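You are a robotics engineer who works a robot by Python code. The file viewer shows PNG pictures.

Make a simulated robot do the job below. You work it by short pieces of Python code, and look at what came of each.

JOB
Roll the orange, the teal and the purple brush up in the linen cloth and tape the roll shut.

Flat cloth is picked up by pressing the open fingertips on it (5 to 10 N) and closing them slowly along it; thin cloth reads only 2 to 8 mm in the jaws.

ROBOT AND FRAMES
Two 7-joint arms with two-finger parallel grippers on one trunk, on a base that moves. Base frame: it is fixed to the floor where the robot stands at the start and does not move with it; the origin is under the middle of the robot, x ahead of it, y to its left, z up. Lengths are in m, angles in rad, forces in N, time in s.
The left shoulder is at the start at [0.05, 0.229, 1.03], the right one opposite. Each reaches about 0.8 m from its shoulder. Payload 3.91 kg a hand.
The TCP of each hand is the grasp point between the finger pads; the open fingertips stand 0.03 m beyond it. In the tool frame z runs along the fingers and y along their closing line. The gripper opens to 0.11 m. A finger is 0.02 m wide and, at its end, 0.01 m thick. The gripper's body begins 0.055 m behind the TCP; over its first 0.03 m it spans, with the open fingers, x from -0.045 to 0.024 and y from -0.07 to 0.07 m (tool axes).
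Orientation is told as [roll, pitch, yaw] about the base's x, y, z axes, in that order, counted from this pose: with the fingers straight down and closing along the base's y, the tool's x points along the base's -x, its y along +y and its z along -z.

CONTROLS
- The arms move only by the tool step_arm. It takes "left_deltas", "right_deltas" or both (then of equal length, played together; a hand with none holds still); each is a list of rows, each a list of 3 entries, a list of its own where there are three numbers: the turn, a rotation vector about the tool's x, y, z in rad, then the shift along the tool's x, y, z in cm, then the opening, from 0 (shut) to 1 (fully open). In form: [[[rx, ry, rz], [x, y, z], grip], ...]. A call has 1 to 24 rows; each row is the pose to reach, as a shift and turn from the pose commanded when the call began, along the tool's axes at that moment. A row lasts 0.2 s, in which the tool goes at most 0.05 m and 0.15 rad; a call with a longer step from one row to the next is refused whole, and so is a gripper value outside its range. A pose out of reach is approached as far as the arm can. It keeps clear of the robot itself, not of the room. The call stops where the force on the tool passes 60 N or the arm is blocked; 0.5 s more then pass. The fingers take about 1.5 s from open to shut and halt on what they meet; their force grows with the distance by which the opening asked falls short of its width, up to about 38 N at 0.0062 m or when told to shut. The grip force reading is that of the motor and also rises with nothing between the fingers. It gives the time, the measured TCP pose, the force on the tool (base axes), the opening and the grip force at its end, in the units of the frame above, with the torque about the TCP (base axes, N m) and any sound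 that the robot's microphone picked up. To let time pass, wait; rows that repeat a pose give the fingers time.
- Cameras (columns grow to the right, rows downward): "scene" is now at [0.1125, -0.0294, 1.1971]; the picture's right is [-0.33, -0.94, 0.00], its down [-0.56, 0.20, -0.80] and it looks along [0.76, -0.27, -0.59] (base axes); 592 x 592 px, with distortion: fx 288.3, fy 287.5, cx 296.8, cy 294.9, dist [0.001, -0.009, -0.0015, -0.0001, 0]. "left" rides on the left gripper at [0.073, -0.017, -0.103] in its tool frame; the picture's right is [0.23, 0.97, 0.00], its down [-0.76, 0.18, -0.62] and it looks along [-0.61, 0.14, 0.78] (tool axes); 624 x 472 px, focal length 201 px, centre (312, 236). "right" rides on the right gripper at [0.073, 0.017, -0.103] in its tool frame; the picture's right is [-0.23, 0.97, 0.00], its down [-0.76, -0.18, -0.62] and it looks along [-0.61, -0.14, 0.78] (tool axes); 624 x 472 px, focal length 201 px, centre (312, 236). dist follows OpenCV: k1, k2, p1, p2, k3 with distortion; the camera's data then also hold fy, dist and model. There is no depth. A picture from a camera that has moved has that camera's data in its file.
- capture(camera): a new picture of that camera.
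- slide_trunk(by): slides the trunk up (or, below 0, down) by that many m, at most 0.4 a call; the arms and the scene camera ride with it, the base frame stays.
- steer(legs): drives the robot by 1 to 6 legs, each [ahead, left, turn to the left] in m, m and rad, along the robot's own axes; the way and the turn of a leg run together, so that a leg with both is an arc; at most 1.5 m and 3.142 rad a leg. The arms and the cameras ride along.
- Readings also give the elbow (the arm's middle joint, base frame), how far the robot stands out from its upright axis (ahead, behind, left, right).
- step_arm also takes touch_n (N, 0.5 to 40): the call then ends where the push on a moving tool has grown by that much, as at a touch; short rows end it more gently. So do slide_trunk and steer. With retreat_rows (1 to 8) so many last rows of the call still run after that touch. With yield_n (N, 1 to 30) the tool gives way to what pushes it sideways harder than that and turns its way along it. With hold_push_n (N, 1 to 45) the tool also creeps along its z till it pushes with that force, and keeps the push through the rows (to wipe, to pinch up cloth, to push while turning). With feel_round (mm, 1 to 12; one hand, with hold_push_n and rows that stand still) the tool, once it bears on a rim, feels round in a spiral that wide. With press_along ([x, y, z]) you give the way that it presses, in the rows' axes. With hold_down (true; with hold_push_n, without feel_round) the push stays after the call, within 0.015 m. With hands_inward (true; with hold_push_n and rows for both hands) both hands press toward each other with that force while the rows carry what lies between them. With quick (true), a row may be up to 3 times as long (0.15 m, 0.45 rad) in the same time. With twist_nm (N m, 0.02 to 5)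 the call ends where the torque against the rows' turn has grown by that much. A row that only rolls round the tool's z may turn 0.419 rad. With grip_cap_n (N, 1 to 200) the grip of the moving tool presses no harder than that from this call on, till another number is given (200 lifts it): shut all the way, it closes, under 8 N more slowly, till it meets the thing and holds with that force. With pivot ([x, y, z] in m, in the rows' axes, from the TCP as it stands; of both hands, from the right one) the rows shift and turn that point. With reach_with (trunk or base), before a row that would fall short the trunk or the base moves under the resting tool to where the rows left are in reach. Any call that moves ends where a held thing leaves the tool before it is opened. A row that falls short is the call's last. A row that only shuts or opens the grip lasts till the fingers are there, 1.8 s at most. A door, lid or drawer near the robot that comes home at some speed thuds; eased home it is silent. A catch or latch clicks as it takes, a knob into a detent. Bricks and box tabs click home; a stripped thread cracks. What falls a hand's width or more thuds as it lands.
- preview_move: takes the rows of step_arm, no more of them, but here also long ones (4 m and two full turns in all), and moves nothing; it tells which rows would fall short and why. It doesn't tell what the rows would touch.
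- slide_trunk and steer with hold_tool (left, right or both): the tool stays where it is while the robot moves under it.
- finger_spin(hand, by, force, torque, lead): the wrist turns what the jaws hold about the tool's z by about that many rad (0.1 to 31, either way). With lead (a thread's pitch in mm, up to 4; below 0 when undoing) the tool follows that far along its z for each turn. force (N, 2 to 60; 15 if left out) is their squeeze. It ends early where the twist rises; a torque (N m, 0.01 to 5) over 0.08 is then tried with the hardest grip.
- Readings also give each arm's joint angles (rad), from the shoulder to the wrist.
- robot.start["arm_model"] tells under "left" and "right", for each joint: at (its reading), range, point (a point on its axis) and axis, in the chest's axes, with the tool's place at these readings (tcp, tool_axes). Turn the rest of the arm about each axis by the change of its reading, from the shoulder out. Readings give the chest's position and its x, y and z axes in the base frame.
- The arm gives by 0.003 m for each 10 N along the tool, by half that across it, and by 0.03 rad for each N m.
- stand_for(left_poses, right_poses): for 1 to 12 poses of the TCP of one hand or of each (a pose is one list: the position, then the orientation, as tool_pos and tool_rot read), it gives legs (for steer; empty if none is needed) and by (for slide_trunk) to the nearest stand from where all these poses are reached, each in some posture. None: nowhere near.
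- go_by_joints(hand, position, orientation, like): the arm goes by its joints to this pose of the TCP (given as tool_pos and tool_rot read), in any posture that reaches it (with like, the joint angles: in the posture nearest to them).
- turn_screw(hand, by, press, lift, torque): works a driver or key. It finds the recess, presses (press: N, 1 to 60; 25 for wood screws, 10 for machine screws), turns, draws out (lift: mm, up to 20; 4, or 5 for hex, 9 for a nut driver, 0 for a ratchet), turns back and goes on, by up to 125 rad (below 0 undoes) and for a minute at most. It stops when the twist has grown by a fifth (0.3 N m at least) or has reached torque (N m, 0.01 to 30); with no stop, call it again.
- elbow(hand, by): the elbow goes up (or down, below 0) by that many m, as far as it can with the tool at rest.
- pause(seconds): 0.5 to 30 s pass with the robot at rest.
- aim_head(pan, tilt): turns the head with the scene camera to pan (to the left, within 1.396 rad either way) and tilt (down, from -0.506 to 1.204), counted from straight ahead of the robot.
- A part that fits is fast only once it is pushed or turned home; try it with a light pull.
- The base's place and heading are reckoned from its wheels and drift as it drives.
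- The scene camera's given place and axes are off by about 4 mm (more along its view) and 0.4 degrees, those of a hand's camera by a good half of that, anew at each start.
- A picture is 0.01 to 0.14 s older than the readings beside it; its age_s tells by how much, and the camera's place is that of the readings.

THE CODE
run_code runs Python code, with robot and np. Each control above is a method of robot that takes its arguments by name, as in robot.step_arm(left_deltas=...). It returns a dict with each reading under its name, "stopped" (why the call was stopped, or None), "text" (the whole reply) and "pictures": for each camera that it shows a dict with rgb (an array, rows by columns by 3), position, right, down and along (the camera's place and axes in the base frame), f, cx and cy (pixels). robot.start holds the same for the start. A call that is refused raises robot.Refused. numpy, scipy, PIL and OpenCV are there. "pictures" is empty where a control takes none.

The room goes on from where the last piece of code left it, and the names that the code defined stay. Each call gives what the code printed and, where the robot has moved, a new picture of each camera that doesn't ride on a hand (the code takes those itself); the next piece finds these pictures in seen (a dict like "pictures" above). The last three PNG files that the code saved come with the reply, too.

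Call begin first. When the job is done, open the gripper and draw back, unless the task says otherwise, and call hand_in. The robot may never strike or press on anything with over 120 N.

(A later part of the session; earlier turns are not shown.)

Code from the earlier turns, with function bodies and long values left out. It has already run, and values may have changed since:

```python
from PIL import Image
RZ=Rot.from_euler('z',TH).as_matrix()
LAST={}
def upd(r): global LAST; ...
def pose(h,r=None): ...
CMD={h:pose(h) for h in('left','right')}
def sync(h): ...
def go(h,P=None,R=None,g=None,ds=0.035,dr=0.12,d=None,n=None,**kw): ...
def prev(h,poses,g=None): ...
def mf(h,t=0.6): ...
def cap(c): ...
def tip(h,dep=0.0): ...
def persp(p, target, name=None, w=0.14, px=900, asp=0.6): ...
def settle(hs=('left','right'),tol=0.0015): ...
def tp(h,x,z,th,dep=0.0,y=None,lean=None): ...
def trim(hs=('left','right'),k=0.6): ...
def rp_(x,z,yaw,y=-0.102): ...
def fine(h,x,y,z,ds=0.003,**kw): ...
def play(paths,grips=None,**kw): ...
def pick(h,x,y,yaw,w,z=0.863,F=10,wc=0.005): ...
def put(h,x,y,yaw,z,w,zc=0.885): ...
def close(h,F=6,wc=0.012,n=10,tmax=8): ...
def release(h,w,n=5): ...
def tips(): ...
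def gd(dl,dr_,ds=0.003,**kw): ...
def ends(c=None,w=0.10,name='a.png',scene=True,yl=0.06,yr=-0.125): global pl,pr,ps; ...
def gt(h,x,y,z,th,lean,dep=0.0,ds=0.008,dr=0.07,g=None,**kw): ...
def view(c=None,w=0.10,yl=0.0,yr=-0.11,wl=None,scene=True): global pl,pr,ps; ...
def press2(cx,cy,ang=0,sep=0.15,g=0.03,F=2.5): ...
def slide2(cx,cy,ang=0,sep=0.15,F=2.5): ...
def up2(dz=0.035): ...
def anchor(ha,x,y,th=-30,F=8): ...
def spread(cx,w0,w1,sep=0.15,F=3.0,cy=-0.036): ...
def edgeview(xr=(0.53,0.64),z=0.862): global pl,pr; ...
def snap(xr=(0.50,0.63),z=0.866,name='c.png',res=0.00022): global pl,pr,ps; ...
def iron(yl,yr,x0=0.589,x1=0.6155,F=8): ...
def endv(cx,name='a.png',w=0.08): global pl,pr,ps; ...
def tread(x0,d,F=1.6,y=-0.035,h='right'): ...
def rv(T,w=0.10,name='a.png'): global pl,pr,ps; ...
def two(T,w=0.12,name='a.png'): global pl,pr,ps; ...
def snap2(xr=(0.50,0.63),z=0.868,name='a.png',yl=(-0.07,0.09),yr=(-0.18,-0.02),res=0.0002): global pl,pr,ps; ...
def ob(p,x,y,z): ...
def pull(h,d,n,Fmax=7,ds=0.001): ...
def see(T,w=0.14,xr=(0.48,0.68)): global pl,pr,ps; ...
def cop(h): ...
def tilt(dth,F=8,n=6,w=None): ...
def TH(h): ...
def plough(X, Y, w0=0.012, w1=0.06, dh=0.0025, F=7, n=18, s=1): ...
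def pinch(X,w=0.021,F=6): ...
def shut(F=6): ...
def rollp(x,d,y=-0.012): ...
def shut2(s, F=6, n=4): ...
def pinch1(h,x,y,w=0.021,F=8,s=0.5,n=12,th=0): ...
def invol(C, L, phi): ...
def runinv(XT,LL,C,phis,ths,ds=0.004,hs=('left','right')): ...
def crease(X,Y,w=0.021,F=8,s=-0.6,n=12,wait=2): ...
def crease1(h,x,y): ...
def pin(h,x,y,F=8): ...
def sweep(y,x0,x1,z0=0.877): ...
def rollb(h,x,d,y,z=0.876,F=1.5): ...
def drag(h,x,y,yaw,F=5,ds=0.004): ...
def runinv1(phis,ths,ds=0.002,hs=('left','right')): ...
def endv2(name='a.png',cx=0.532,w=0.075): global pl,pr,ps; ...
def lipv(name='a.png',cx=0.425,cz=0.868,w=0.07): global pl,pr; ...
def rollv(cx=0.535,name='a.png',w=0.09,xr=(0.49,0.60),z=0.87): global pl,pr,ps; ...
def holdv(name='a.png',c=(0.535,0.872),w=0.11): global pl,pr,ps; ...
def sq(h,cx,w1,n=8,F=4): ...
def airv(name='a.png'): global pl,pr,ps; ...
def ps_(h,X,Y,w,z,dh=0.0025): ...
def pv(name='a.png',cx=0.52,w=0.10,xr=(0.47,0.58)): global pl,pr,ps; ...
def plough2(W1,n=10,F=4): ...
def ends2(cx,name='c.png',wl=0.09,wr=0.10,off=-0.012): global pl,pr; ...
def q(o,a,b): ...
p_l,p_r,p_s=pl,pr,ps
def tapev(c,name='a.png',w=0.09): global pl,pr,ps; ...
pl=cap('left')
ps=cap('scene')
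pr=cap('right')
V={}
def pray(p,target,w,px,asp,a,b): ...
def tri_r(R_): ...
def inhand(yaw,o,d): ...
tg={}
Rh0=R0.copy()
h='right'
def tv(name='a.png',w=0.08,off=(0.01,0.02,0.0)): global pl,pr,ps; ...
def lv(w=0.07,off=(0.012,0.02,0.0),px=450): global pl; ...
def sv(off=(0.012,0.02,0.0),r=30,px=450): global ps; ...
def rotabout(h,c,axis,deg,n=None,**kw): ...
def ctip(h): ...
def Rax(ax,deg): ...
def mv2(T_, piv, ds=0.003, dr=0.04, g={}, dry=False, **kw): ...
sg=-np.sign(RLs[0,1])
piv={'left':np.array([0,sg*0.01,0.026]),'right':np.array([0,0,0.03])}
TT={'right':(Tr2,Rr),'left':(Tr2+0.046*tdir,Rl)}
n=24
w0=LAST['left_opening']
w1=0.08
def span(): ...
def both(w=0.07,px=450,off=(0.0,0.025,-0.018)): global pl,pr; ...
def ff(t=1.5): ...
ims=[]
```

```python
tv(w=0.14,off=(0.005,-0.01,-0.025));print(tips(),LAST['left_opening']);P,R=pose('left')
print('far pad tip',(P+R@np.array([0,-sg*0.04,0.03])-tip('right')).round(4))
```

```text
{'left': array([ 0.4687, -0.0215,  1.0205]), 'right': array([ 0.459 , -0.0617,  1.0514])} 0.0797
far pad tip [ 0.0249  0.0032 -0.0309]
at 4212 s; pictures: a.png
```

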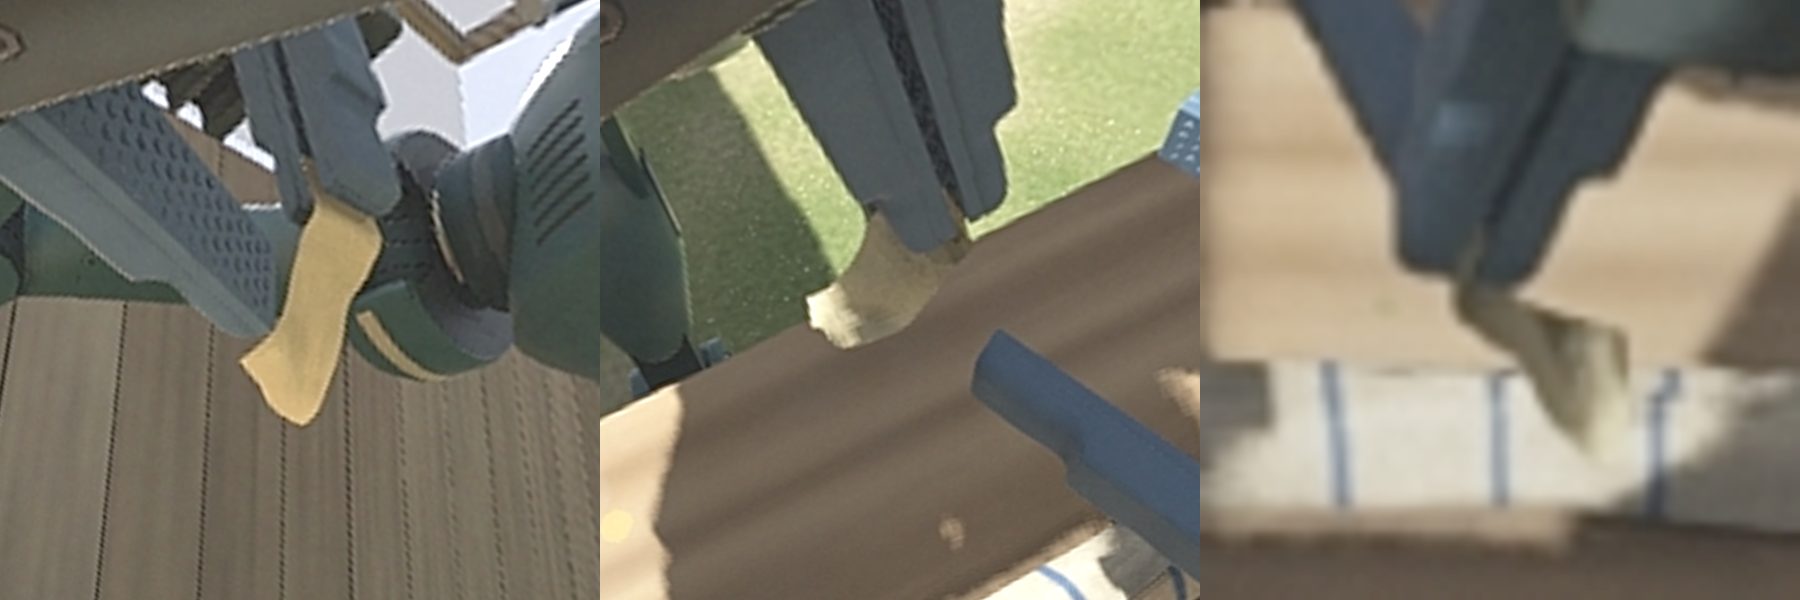

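```python
go('left',d=[0.03,0.02,0.0],ds=0.005);go('left',d=[0.01,0.07,0.0],ds=0.01)
gt('left',0.49,0.07,1.02,0,72,g=0.108,ds=0.012,dr=0.08)
h='right'
mv2({'right':([0.48,-0.05,1.02],rp_(0,0,90,0)[1])},piv,ds=0.005,dr=0.04);settle([h])
gt('left',0.49,0.03,1.0,0,72,g=0.108,ds=0.008);settle()
V={};ims=[];tg={}
for yaw in (90,45,0):
    mv2({'right':([0.48,-0.05,1.02],rp_(0,0,yaw,0)[1])},piv,ds=0.005,dr=0.04);upd(robot.pause(seconds=1.0))
    V[yaw]=(cap('left'),pose(h));tg[yaw]=tip(h)+[0,0,-0.025]
    ims.append(persp(V[yaw][0],tg[yaw],w=0.09,px=600,asp=1.0))
Image.fromarray(np.hstack(ims)).save('a.png');print(tips(),LAST['right_opening'],V[0][0]['position'])
```

```text
OFF left [-0.0314 -0.0177  0.0006] 0.019
Traceback (most recent call last):
  File "code402", line 1, in <module>
    go('left',d=[0.03,0.02,0.0],ds=0.005);go('left',d=[0.01,0.07,0.0],ds=0.01)
    ~~^^^^^^^^^^^^^^^^^^^^^^^^^^^^^^^^^^^
  File "code12", line 28, in go
    return play({h:interp(P0,Ra,P,R,n or nsteps(P0,Ra,P,R,ds,dr))},{h:g},**kw)
  File "code98", line 19, in play
    if bad: raise RuntimeError('fell short: '+r['text'][:600])
            ^^^^^^^^^^^^^^^^^^^^^^^^^^^^^^^^^^^^^^^^^^^^^^^^^^
RuntimeError: fell short: time: 4213.1
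left_tool_pos: [0.6621, -0.235, 1.0219]
left_tool_rot: [0.032, -1.534, -2.986]
left_force: [0.4, -0.6, -0.2]
left_moment: [-0.03, -0.03, -0.02]
left_opening: 0.0797
left_gripper_force: 0.0
left_joint angles: [1.281, 0.188, -1.717, 0.852, 2.84, -2.014, -1.965]
left_elbow: [0.6569, 0.0076, 1.1291]
left hand out of reach, approached as far as the arm can: row 1 (row 1: joint 5, 6 at its end (1 is at the shoulder); short by 0.004 m and 0.0 rad)
right_tool_pos: [0.6129, -0.2868, 1.0804]
right_tool_rot: [-0.264, -0.002, 2.948]
right_force: [-0.8, 0.3, 0.9]
right_moment: [-0.01, 0.02, 0.
at 4213 s; pictures: scene
```

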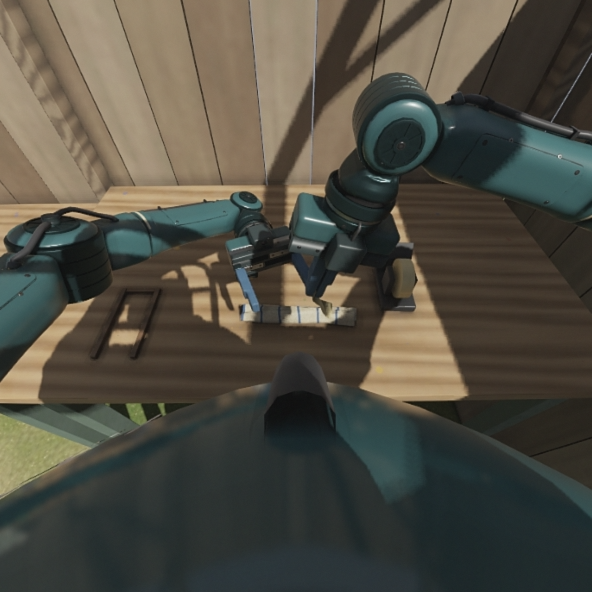

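```python
h='right';sync('left')
go(h,d=[-0.005,-0.07,0.0],ds=0.005)
Rl2=Rax([0,0,1],-30)@tp('left',0,0,0,y=0,lean=80)[1]
TT={'left':(ctip('left')+[0.0,0.02,0],Rl2)};pv0={'left':np.array([0,0,0.03]),'right':np.array([0,0,0.03])}
print(mv2(TT,pv0,dry=True));mv2(TT,pv0,ds=0.005,dr=0.06)
gt('left',0.49,0.07,1.02,0,72,g=0.108,ds=0.012,dr=0.08)
mv2({'right':([0.48,-0.05,1.02],rp_(0,0,90,0)[1])},pv0,ds=0.005,dr=0.04);settle([h])
gt('left',0.49,0.03,1.0,0,72,g=0.108,ds=0.008);settle()
V={};ims=[];tg={}
for yaw in (90,45,0):
    mv2({'right':([0.48,-0.05,1.02],rp_(0,0,yaw,0)[1])},pv0,ds=0.005,dr=0.04);upd(robot.pause(seconds=1.0))
    V[yaw]=(cap('left'),pose(h));tg[yaw]=tip(h)+[0,0,-0.025]
    ims.append(persp(V[yaw][0],tg[yaw],w=0.09,px=600,asp=1.0))
Image.fromarray(np.hstack(ims)).save('a.png');print(tips(),LAST['right_opening'],V[0][0]['position'])
```

```text
{'left': 'every row is in reach'}
{'left': array([0.4902, 0.029 , 0.9982]), 'right': array([ 0.4796, -0.0513,  1.0201])} 0.0017 [0.46996444 0.17668667 0.97069689]
at 4241 s; pictures: scene, a.png
```

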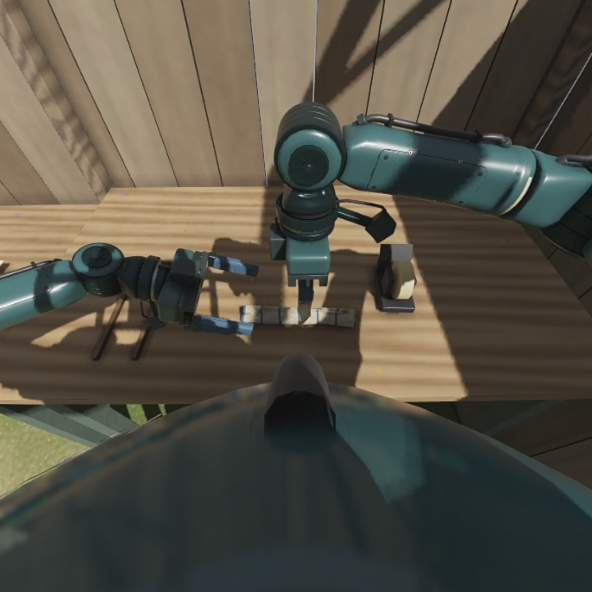

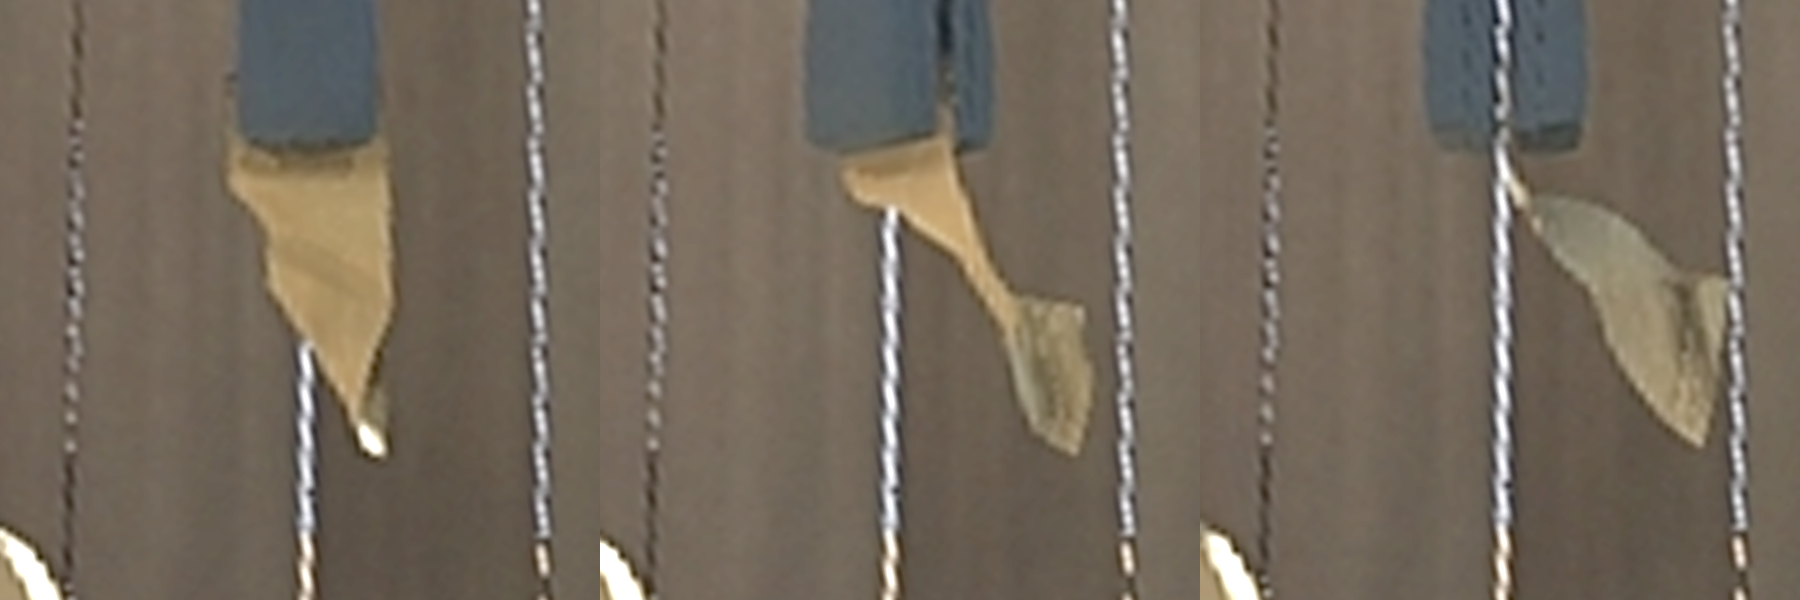

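```python
def inhand(yaw,o,d):
    P,R=V[yaw][1];T_=P+0.03*R[:,2];M_=Rh0@R.T
    return M_@(o-T_),M_@d
for n_,pts in {'end+y':{90:(378,457),45:(475,456),0:(503,447)},'end-y':{45:(482,305),0:(528,278)},'kink+y':{90:(392,295),0:(392,295)},'root+y':{90:(388,142),45:(348,135)}}.items():
    print(n_,tri_r([inhand(y_,*pray(V[y_][0],tg[y_],0.09,600,1.0,*ab)) for y_,ab in pts.items()]))
# roll profile from the earlier top views
c=[0.548,-0.04,0.88]
Image.fromarray(np.hstack([persp(p_l,c,w=0.07,px=600,asp=1.0),persp(p_r,c,w=0.07,px=600,asp=1.0),persp(p_s,c,w=0.07,px=600,asp=1.0)])).save('a.png')
print(p_l['position'],p_r['position'],p_s['position'])
```

```text
end+y (array([-0.02829711,  0.01110271, -0.04801394]), [0.0008, 0.001, 0.001])
end-y (array([-0.03327365,  0.00764389, -0.02349933]), [0.0006, 0.0006])
kink+y (array([-0.01328502,  0.01389539, -0.02440854]), [0.0015, 0.0015])
root+y (array([ 0.00294979,  0.01332557, -0.00204448]), [0.0004, 0.0004])
[0.53206282 0.13101102 1.072104  ] [ 0.5352475  -0.20767086  1.074694  ] [ 0.2048672  -0.03947202  1.3682    ]
at 4241 s; pictures: a.png
```

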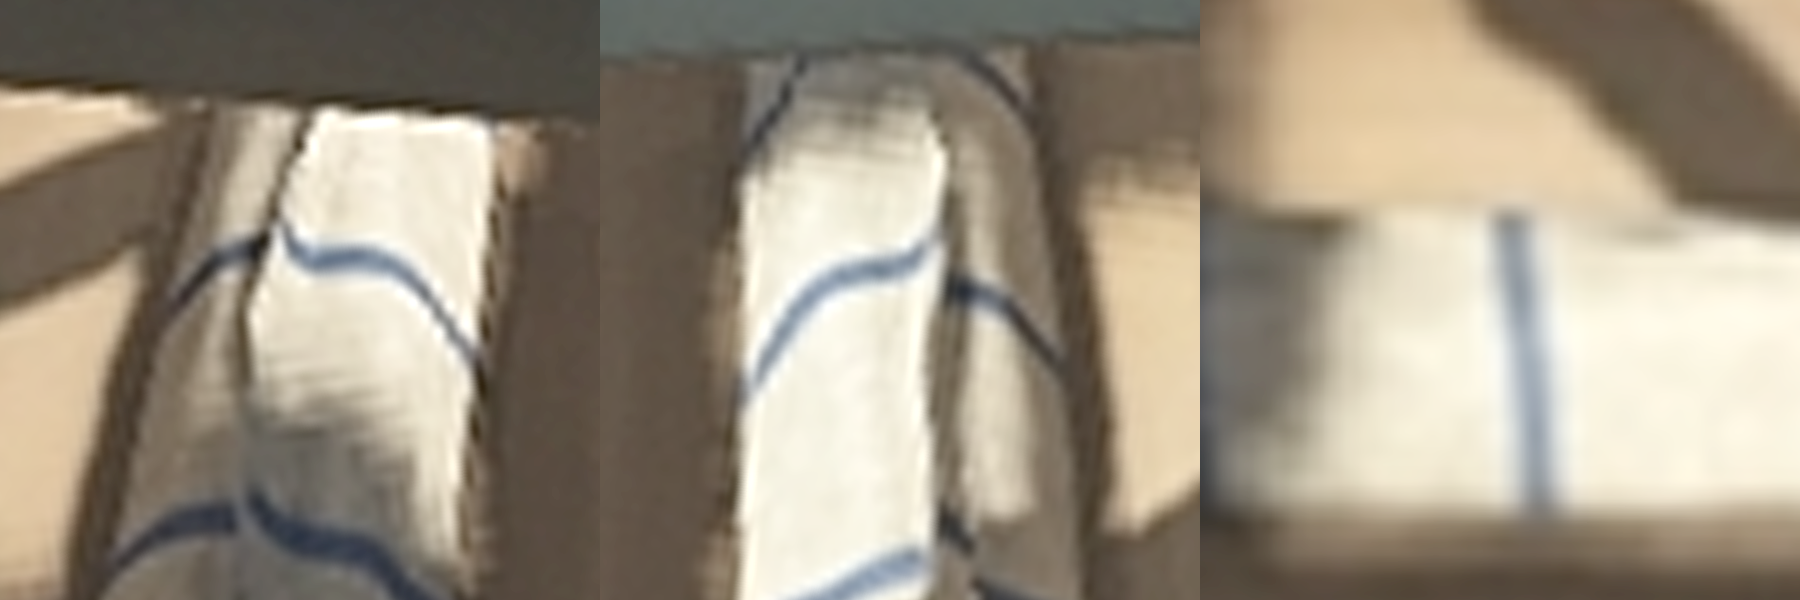

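```python
for n_,(a,b) in {'edge':((280,222),(340,232)),'valley':((312,258),(315,262)),'shoulder':((385,262),(235,283)),'near':((480,365),(152,395)),'body top':((262,246),(355,290)),'far shoulder':((215,262),(402,303)),'far':((167,315),(462,375))}.items():
    P_,e_=tri_r([pray(p_l,c,0.07,600,1.0,*a),pray(p_r,c,0.07,600,1.0,*b)]);print(n_,P_.round(4),e_)
for th,ln in ((40,0),(35,25),(30,30),(40,25),(45,30)):
    P,R=tp('right',0.57,0.888,th,y=-0.045,lean=ln);M_=R@Rh0.T
    print(th,ln,[(M_@np.array(v_)).round(4).tolist() for v_ in ([-0.028,0.011,-0.048],[-0.033,0.008,-0.0235],[-0.0133,0.0139,-0.0244],[0,0.013,0],[0,-0.012,0])],prev('right',[(P,R)])[:60])
```

```text
edge [ 0.5514 -0.0408  0.8921] [0.0011, 0.0011]
valley [ 0.5482 -0.0405  0.8869] [0.0016, 0.0016]
shoulder [ 0.5394 -0.0418  0.8856] [0.0011, 0.0011]
near [ 0.5281 -0.0427  0.8672] [0.0019, 0.0019]
body top [ 0.5534 -0.0435  0.8851] [0.0007, 0.0007]
far shoulder [ 0.5589 -0.0432  0.882 ] [0.0007, 0.0007]
far [ 0.5659 -0.0449  0.8701] [0.0012, 0.0012]
40 0 [[-0.0523, 0.011, -0.0188], [-0.0404, 0.008, 0.0032], [-0.0259, 0.0139, -0.0101], [0.0, 0.013, 0.0], [0.0, -0.012, 0.0]] right hand would fall short: row 1 (row 1: the arm is stretc
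35 25 [[-0.0452, 0.0303, -0.0158], [-0.0373, 0.0172, 0.0043], [-0.0202, 0.0229, -0.0057], [0.0032, 0.0118, 0.0045], [-0.0029, -0.0109, -0.0042]] every row is in reach
30 30 [[-0.0423, 0.0335, -0.0172], [-0.0368, 0.0187, 0.0023], [-0.0186, 0.0242, -0.0056], [0.0032, 0.0113, 0.0056], [-0.003, -0.0104, -0.0052]] every row is in reach
40 25 [[-0.0464, 0.0303, -0.0118], [-0.0368, 0.0172, 0.0075], [-0.0206, 0.0229, -0.0039], [0.0035, 0.0118, 0.0042], [-0.0033, -0.0109, -0.0039]] every row is in reach
45 30 [[-0.0453, 0.0335, -0.0057], [-0.0349, 0.0187, 0.0118], [-0.0194, 0.0242, -0.0006], [0.0046, 0.0113, 0.0046], [-0.0042, -0.0104, -0.0042]] every row is in reach
at 4241 s; pictures: scene
```

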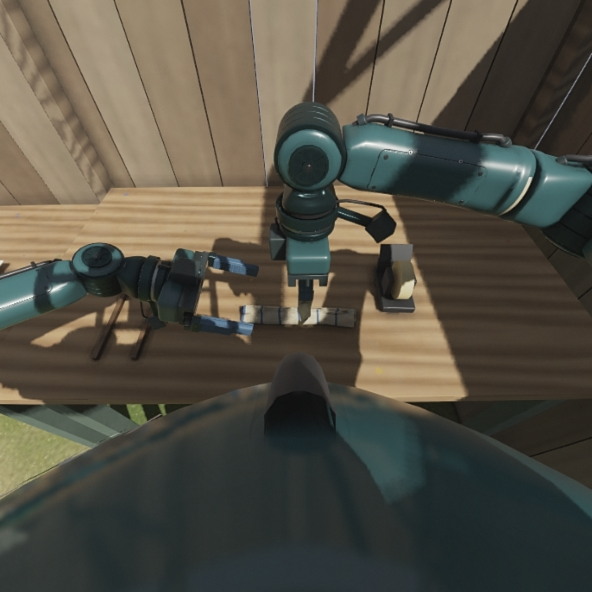

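```python
gt('left',0.53,0.07,0.97,0,50,g=0.105,ds=0.012)
Rt=Rax([0,0,1],14)@tp('right',0,0,36,y=0,lean=25)[1];M_=Rt@Rh0.T
print([(M_@np.array(v_)).round(4).tolist() for v_ in ([-0.028,0.011,-0.048],[-0.033,0.008,-0.0235],[-0.0133,0.0139,-0.0244],[0,0.013,0],[0,-0.012,0])])
print(prev('right',[(np.array([0.569,-0.052,0.888])-0.03*Rt[:,2],Rt)])[:200])
mv2({'right':([0.563,-0.052,0.96],Rt)},pv0,ds=0.005,dr=0.04)
mv2({'right':([0.563,-0.052,0.925],Rt)},pv0,ds=0.004,dr=0.04)
gt('left',0.55,0.02,0.945,0,55,g=0.105,ds=0.008);settle();print(tips(),LAST['right_opening'])
def tpv(name='a.png',c=(0.545,-0.045,0.895),w=0.09):
    global pl,pr,ps
    pl=cap('left');pr=cap('right');ps=cap('scene')
    Image.fromarray(np.hstack([persp(pl,c,w=w,px=620,asp=1.0),persp(pr,c,w=w,px=620,asp=1.0),persp(ps,c,w=w*1.2,px=620,asp=1.0)])).save(name)
tpv()
```

```text
[[-0.0515, 0.0184, -0.015], [-0.0403, 0.0077, 0.0049], [-0.0252, 0.0173, -0.0053], [0.0003, 0.0122, 0.0044], [-0.0003, -0.0113, -0.0041]]
every row is in reach
{'left': array([0.5498, 0.0195, 0.9433]), 'right': array([ 0.5622, -0.053 ,  0.9253])} 0.0017
at 4252 s; pictures: scene, a.png
```

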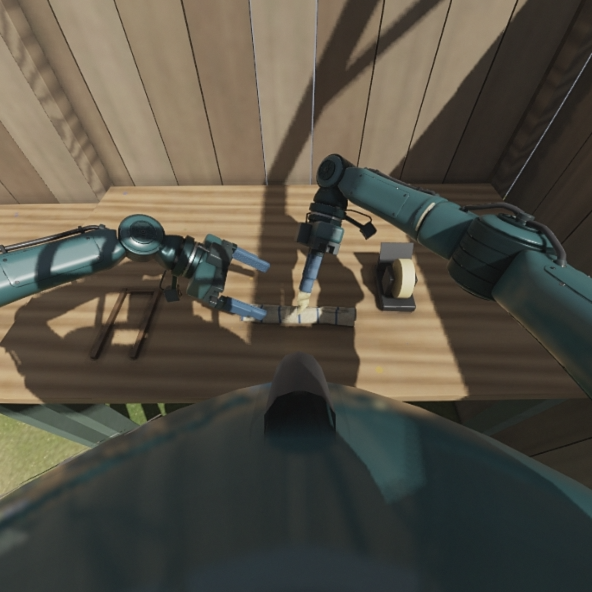

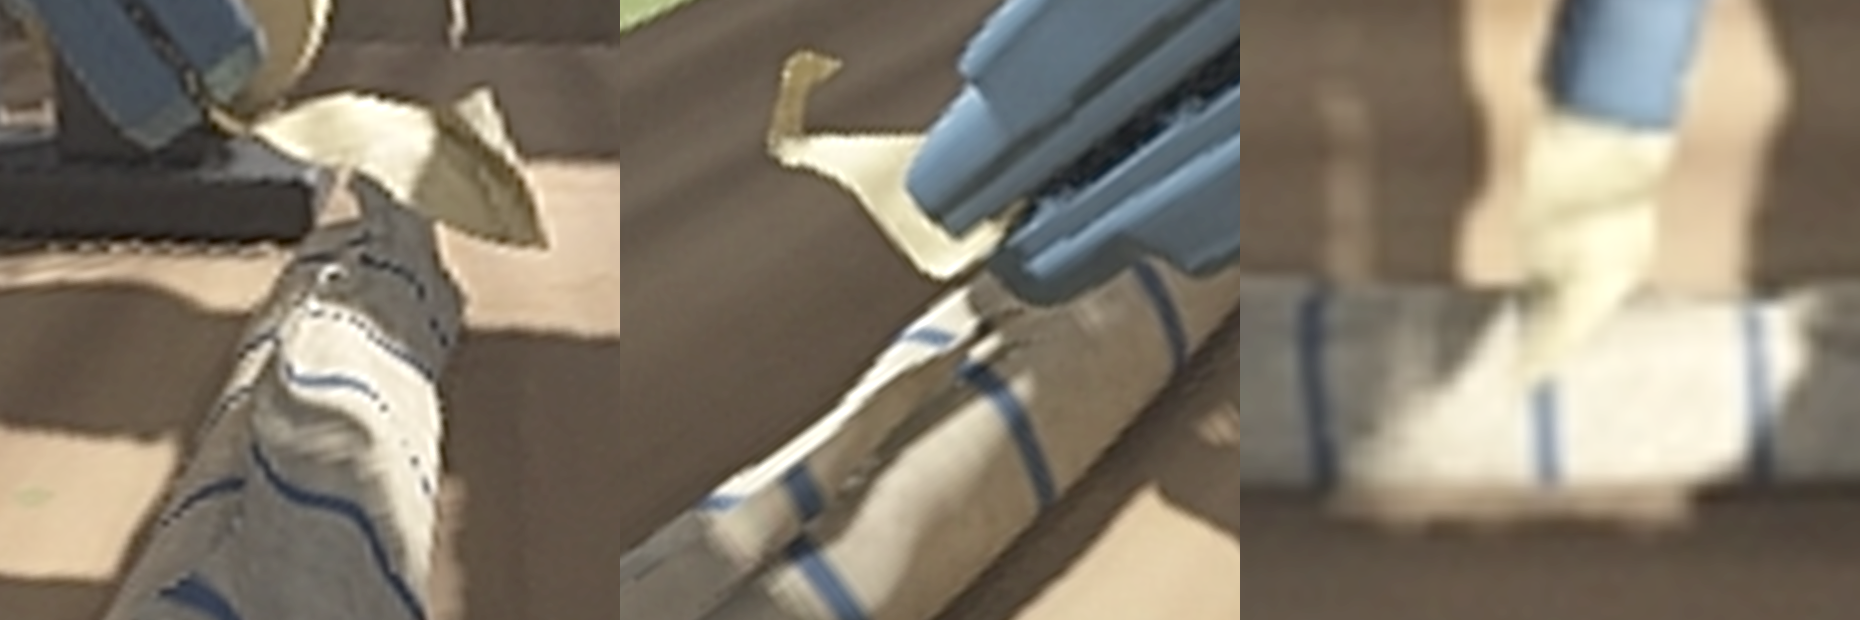

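```python
mv2({'right':([0.562,-0.051,0.902],Rt)},pv0,ds=0.003);settle(['right']);print(tip('right'))
tpv(c=(0.545,-0.045,0.888),w=0.08)
```

```text
[ 0.5618 -0.0516  0.9026]
at 4255 s; pictures: scene, a.png
```

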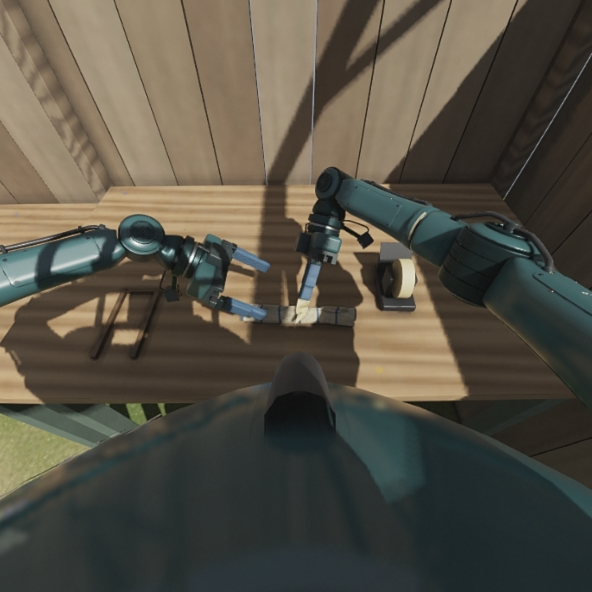

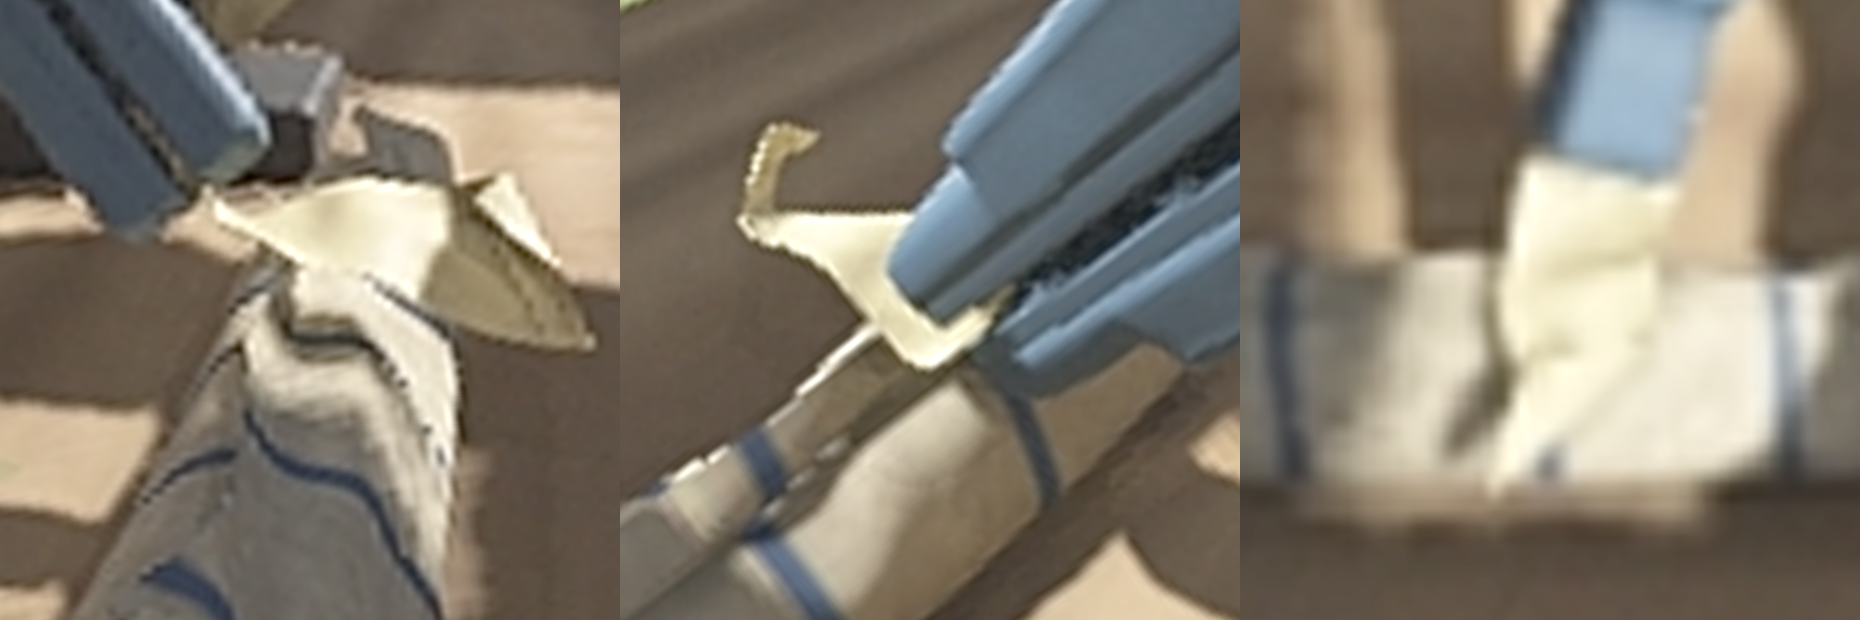

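```python
mv2({'right':([0.5645,-0.051,0.8955],Rt)},pv0,ds=0.0015);settle(['right']);print(tip('right'),mf('right'))
tpv('b.png',c=(0.545,-0.045,0.885),w=0.08)
mv2({'right':([0.5705,-0.051,0.888],Rt)},pv0,ds=0.0015);settle(['right']);print(tip('right'),mf('right'))
tpv(c=(0.545,-0.045,0.885),w=0.08)
```

```text
[ 0.5636 -0.0518  0.8956] [-0.04  0.03  0.03]
[ 0.5696 -0.0516  0.8892] [-0.11  0.36  0.17]
at 4261 s; pictures: scene, b.png, a.png
```

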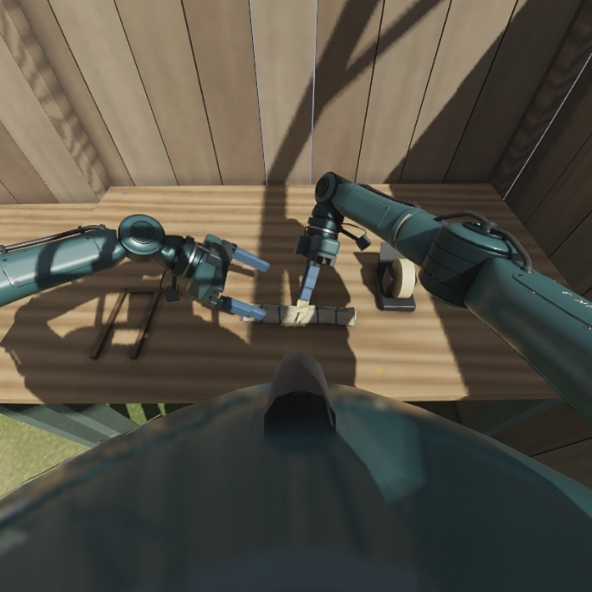

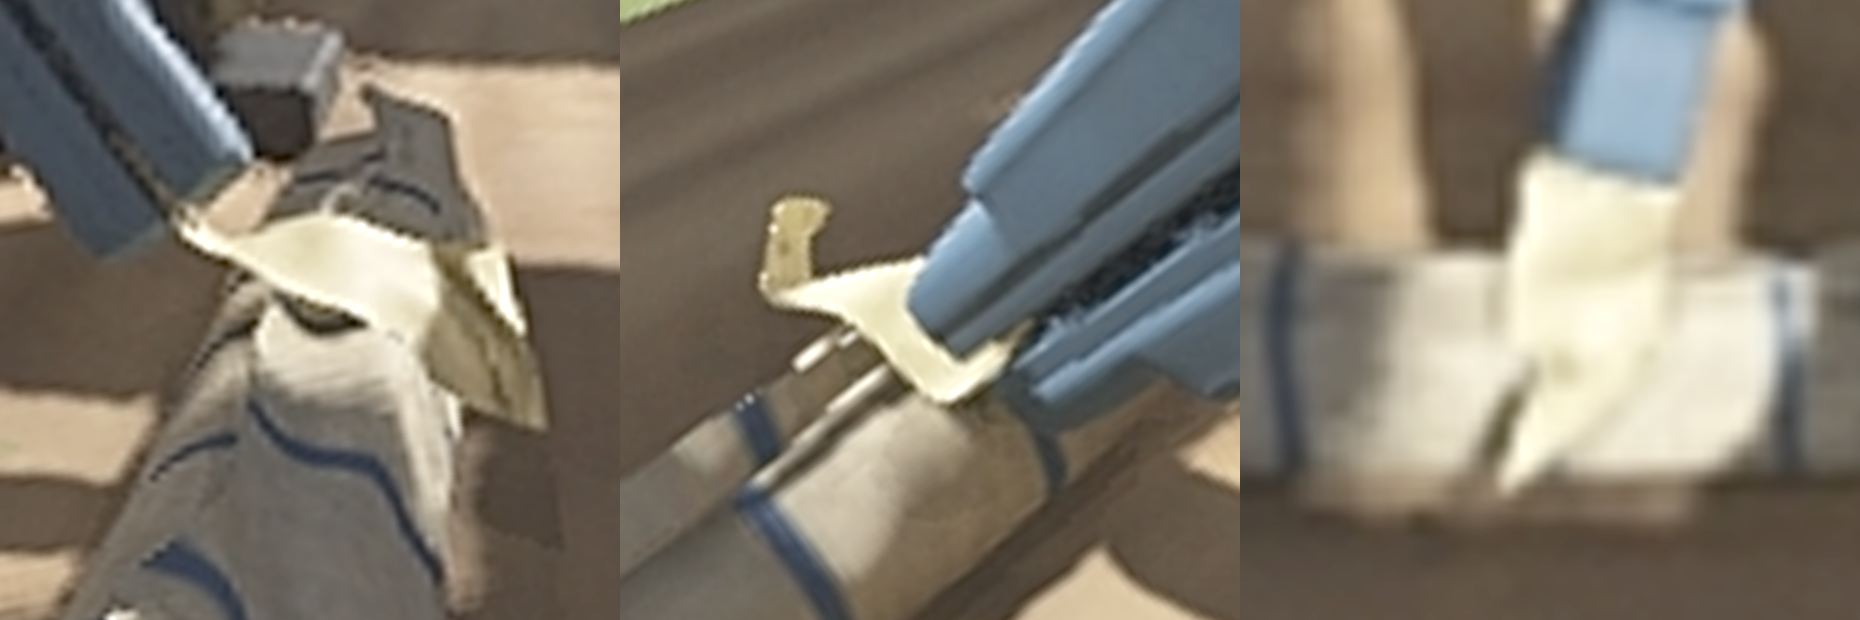

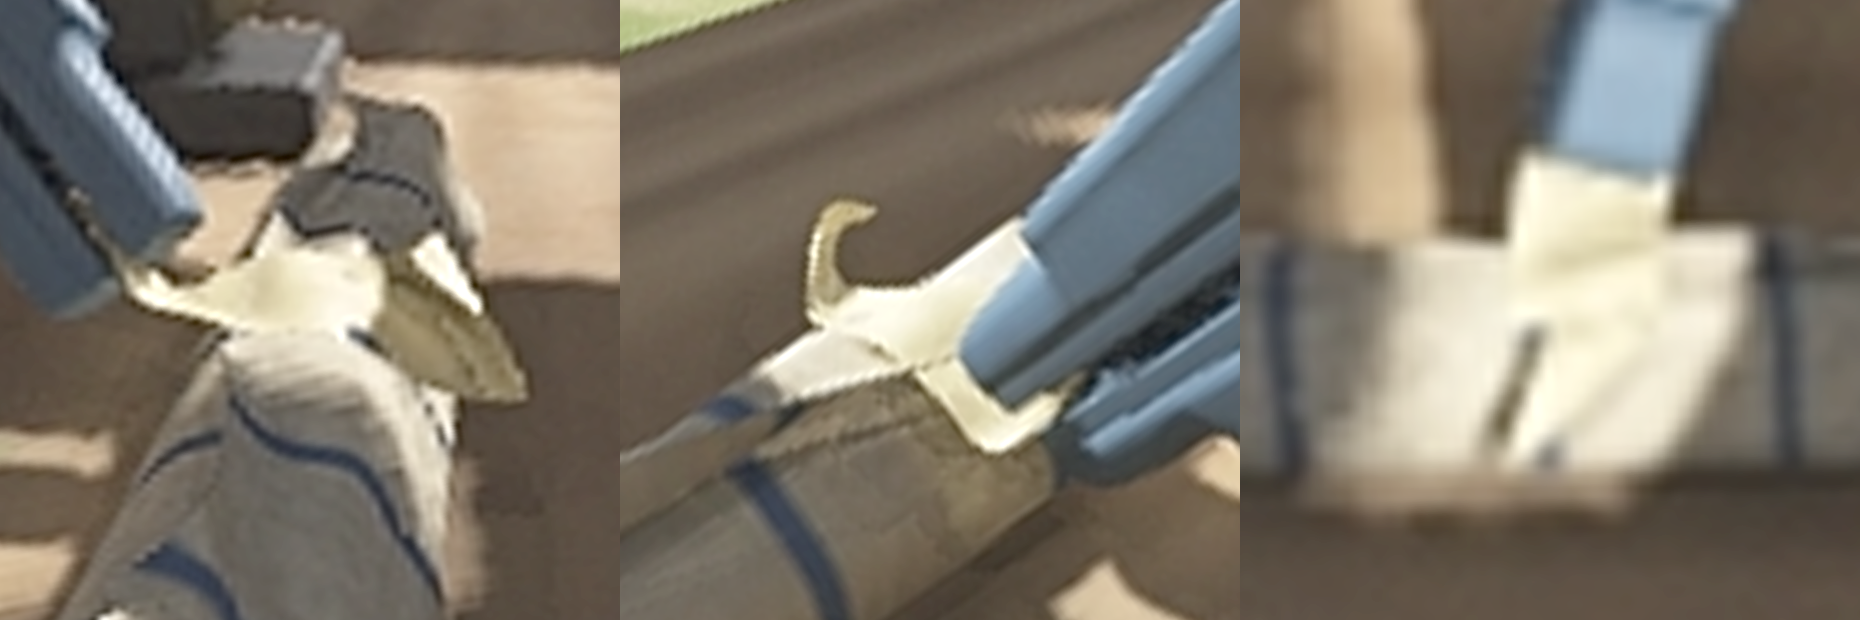

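```python
gt('left',0.548,0.012,0.91,0,35,g=0.058,ds=0.008);settle(['left']);trim(['left'],0.6)
fine('left',0.5475,0.008,0.880,ds=0.004)
go('left',d=[0,0,0.8695-tip('left')[2]],ds=0.002,touch_n=2);settle(['left']);print(tip('left'),mf('left'))
tpv('b.png',c=(0.548,-0.03,0.88),w=0.10)
sq('left',0.548,0.031,n=5,F=3)
tpv(c=(0.548,-0.03,0.88),w=0.10)
```

```text
[0.5476 0.0092 0.868 ] [ 0.05 -0.14 -0.13]
[0.5483 0.0074 0.8682] 0.0306 0.4 [-0.05  0.11 -0.05]
at 4274 s; pictures: scene, b.png, a.png
```

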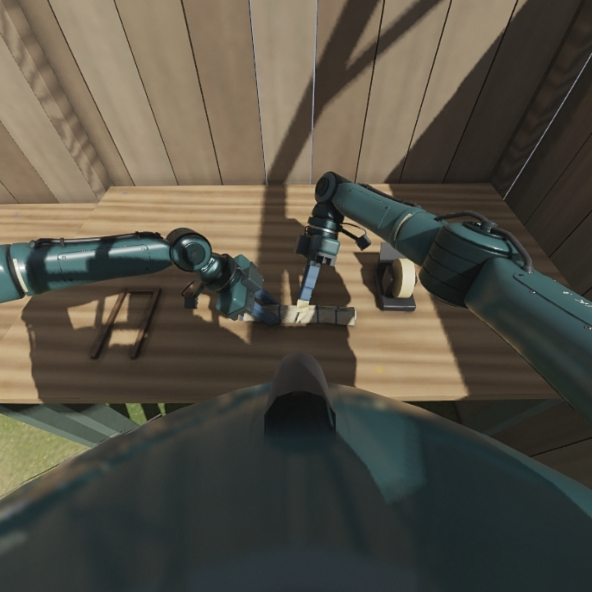

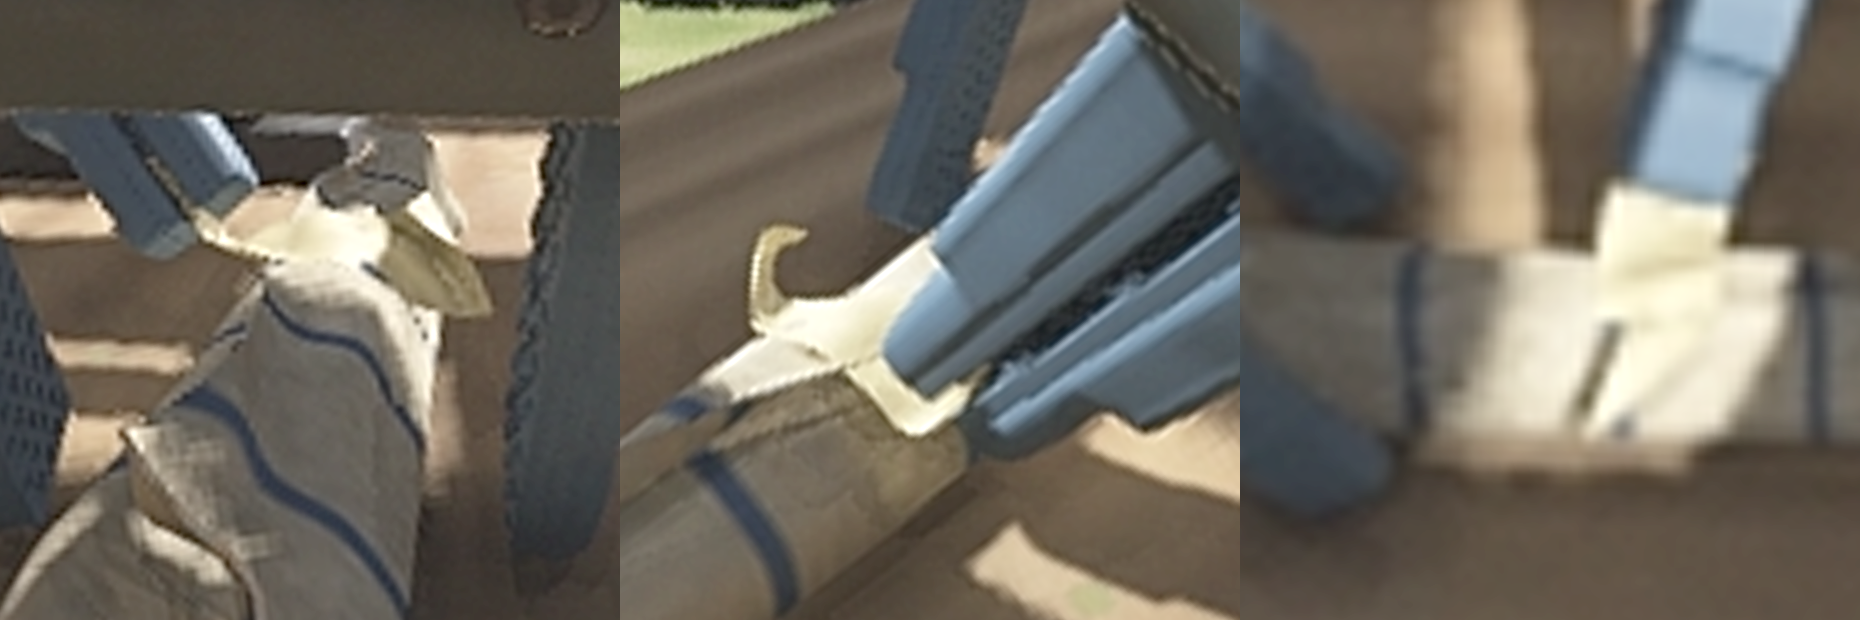

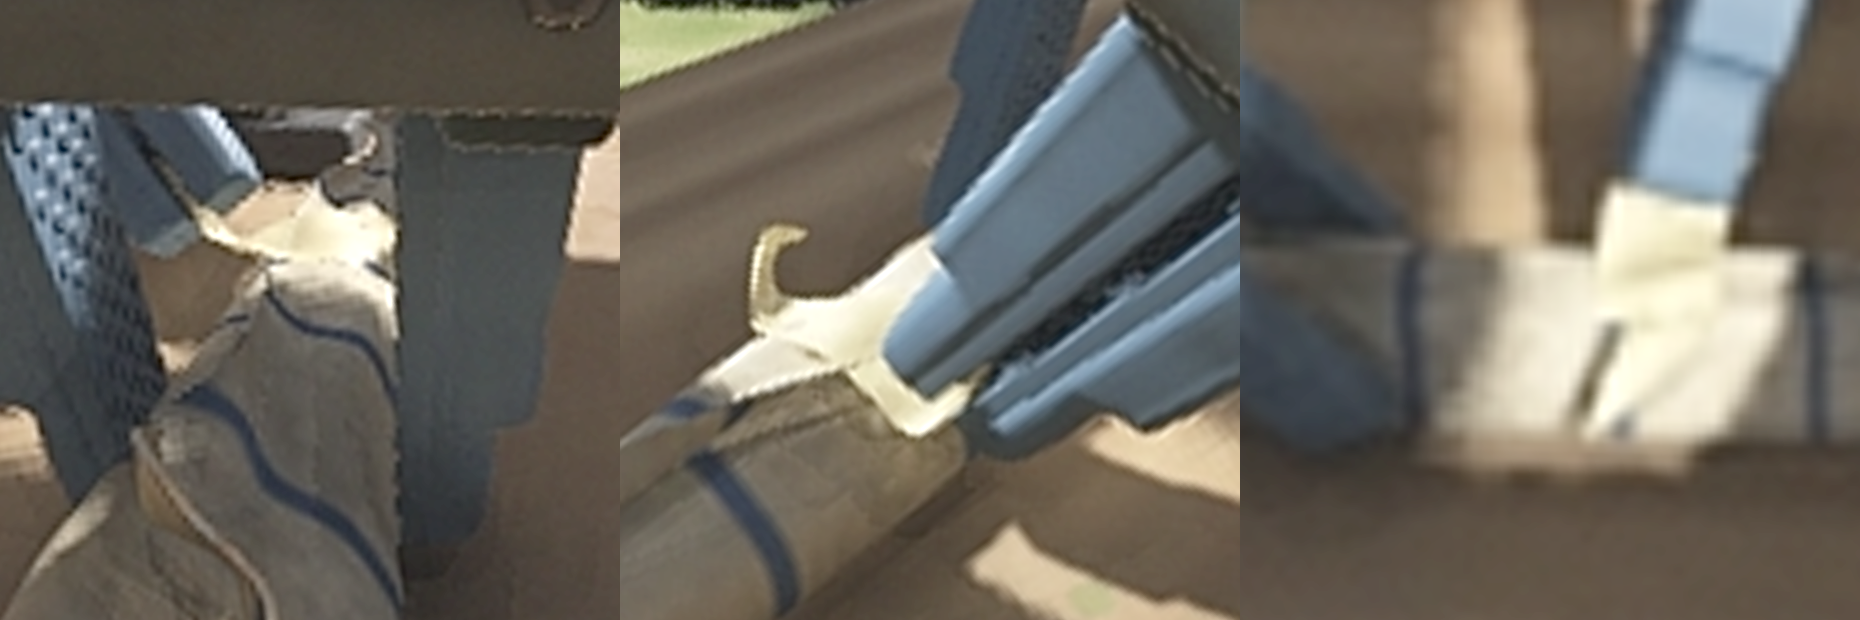

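```python
sq('left',0.548,0.021,n=2,F=3)
tpv('b.png',c=(0.555,-0.04,0.882),w=0.08)
Rt2=Rax([0,0,1],8)@tp('right',0,0,30,y=0,lean=12)[1]
print(prev('right',[(np.array([0.571,-0.051,0.880])-0.03*Rt2[:,2],Rt2)])[:200])
mv2({'right':([0.5725,-0.051,0.882],Rt2)},pv0,ds=0.001,dr=0.03);settle(['right']);print(tip('right'),ff(1.0))
tpv(c=(0.555,-0.045,0.882),w=0.07)
```

```text
[0.5484 0.0074 0.8684] 0.0211 1.2 [ 0.13 -0.2   0.34]
every row is in reach
[ 0.5719 -0.0512  0.8816] (array([ 0.34, -0.26,  0.26]), array([ 0.16, -0.2 ,  0.09]), 0.13)
at 4281 s; pictures: scene, b.png, a.png
```

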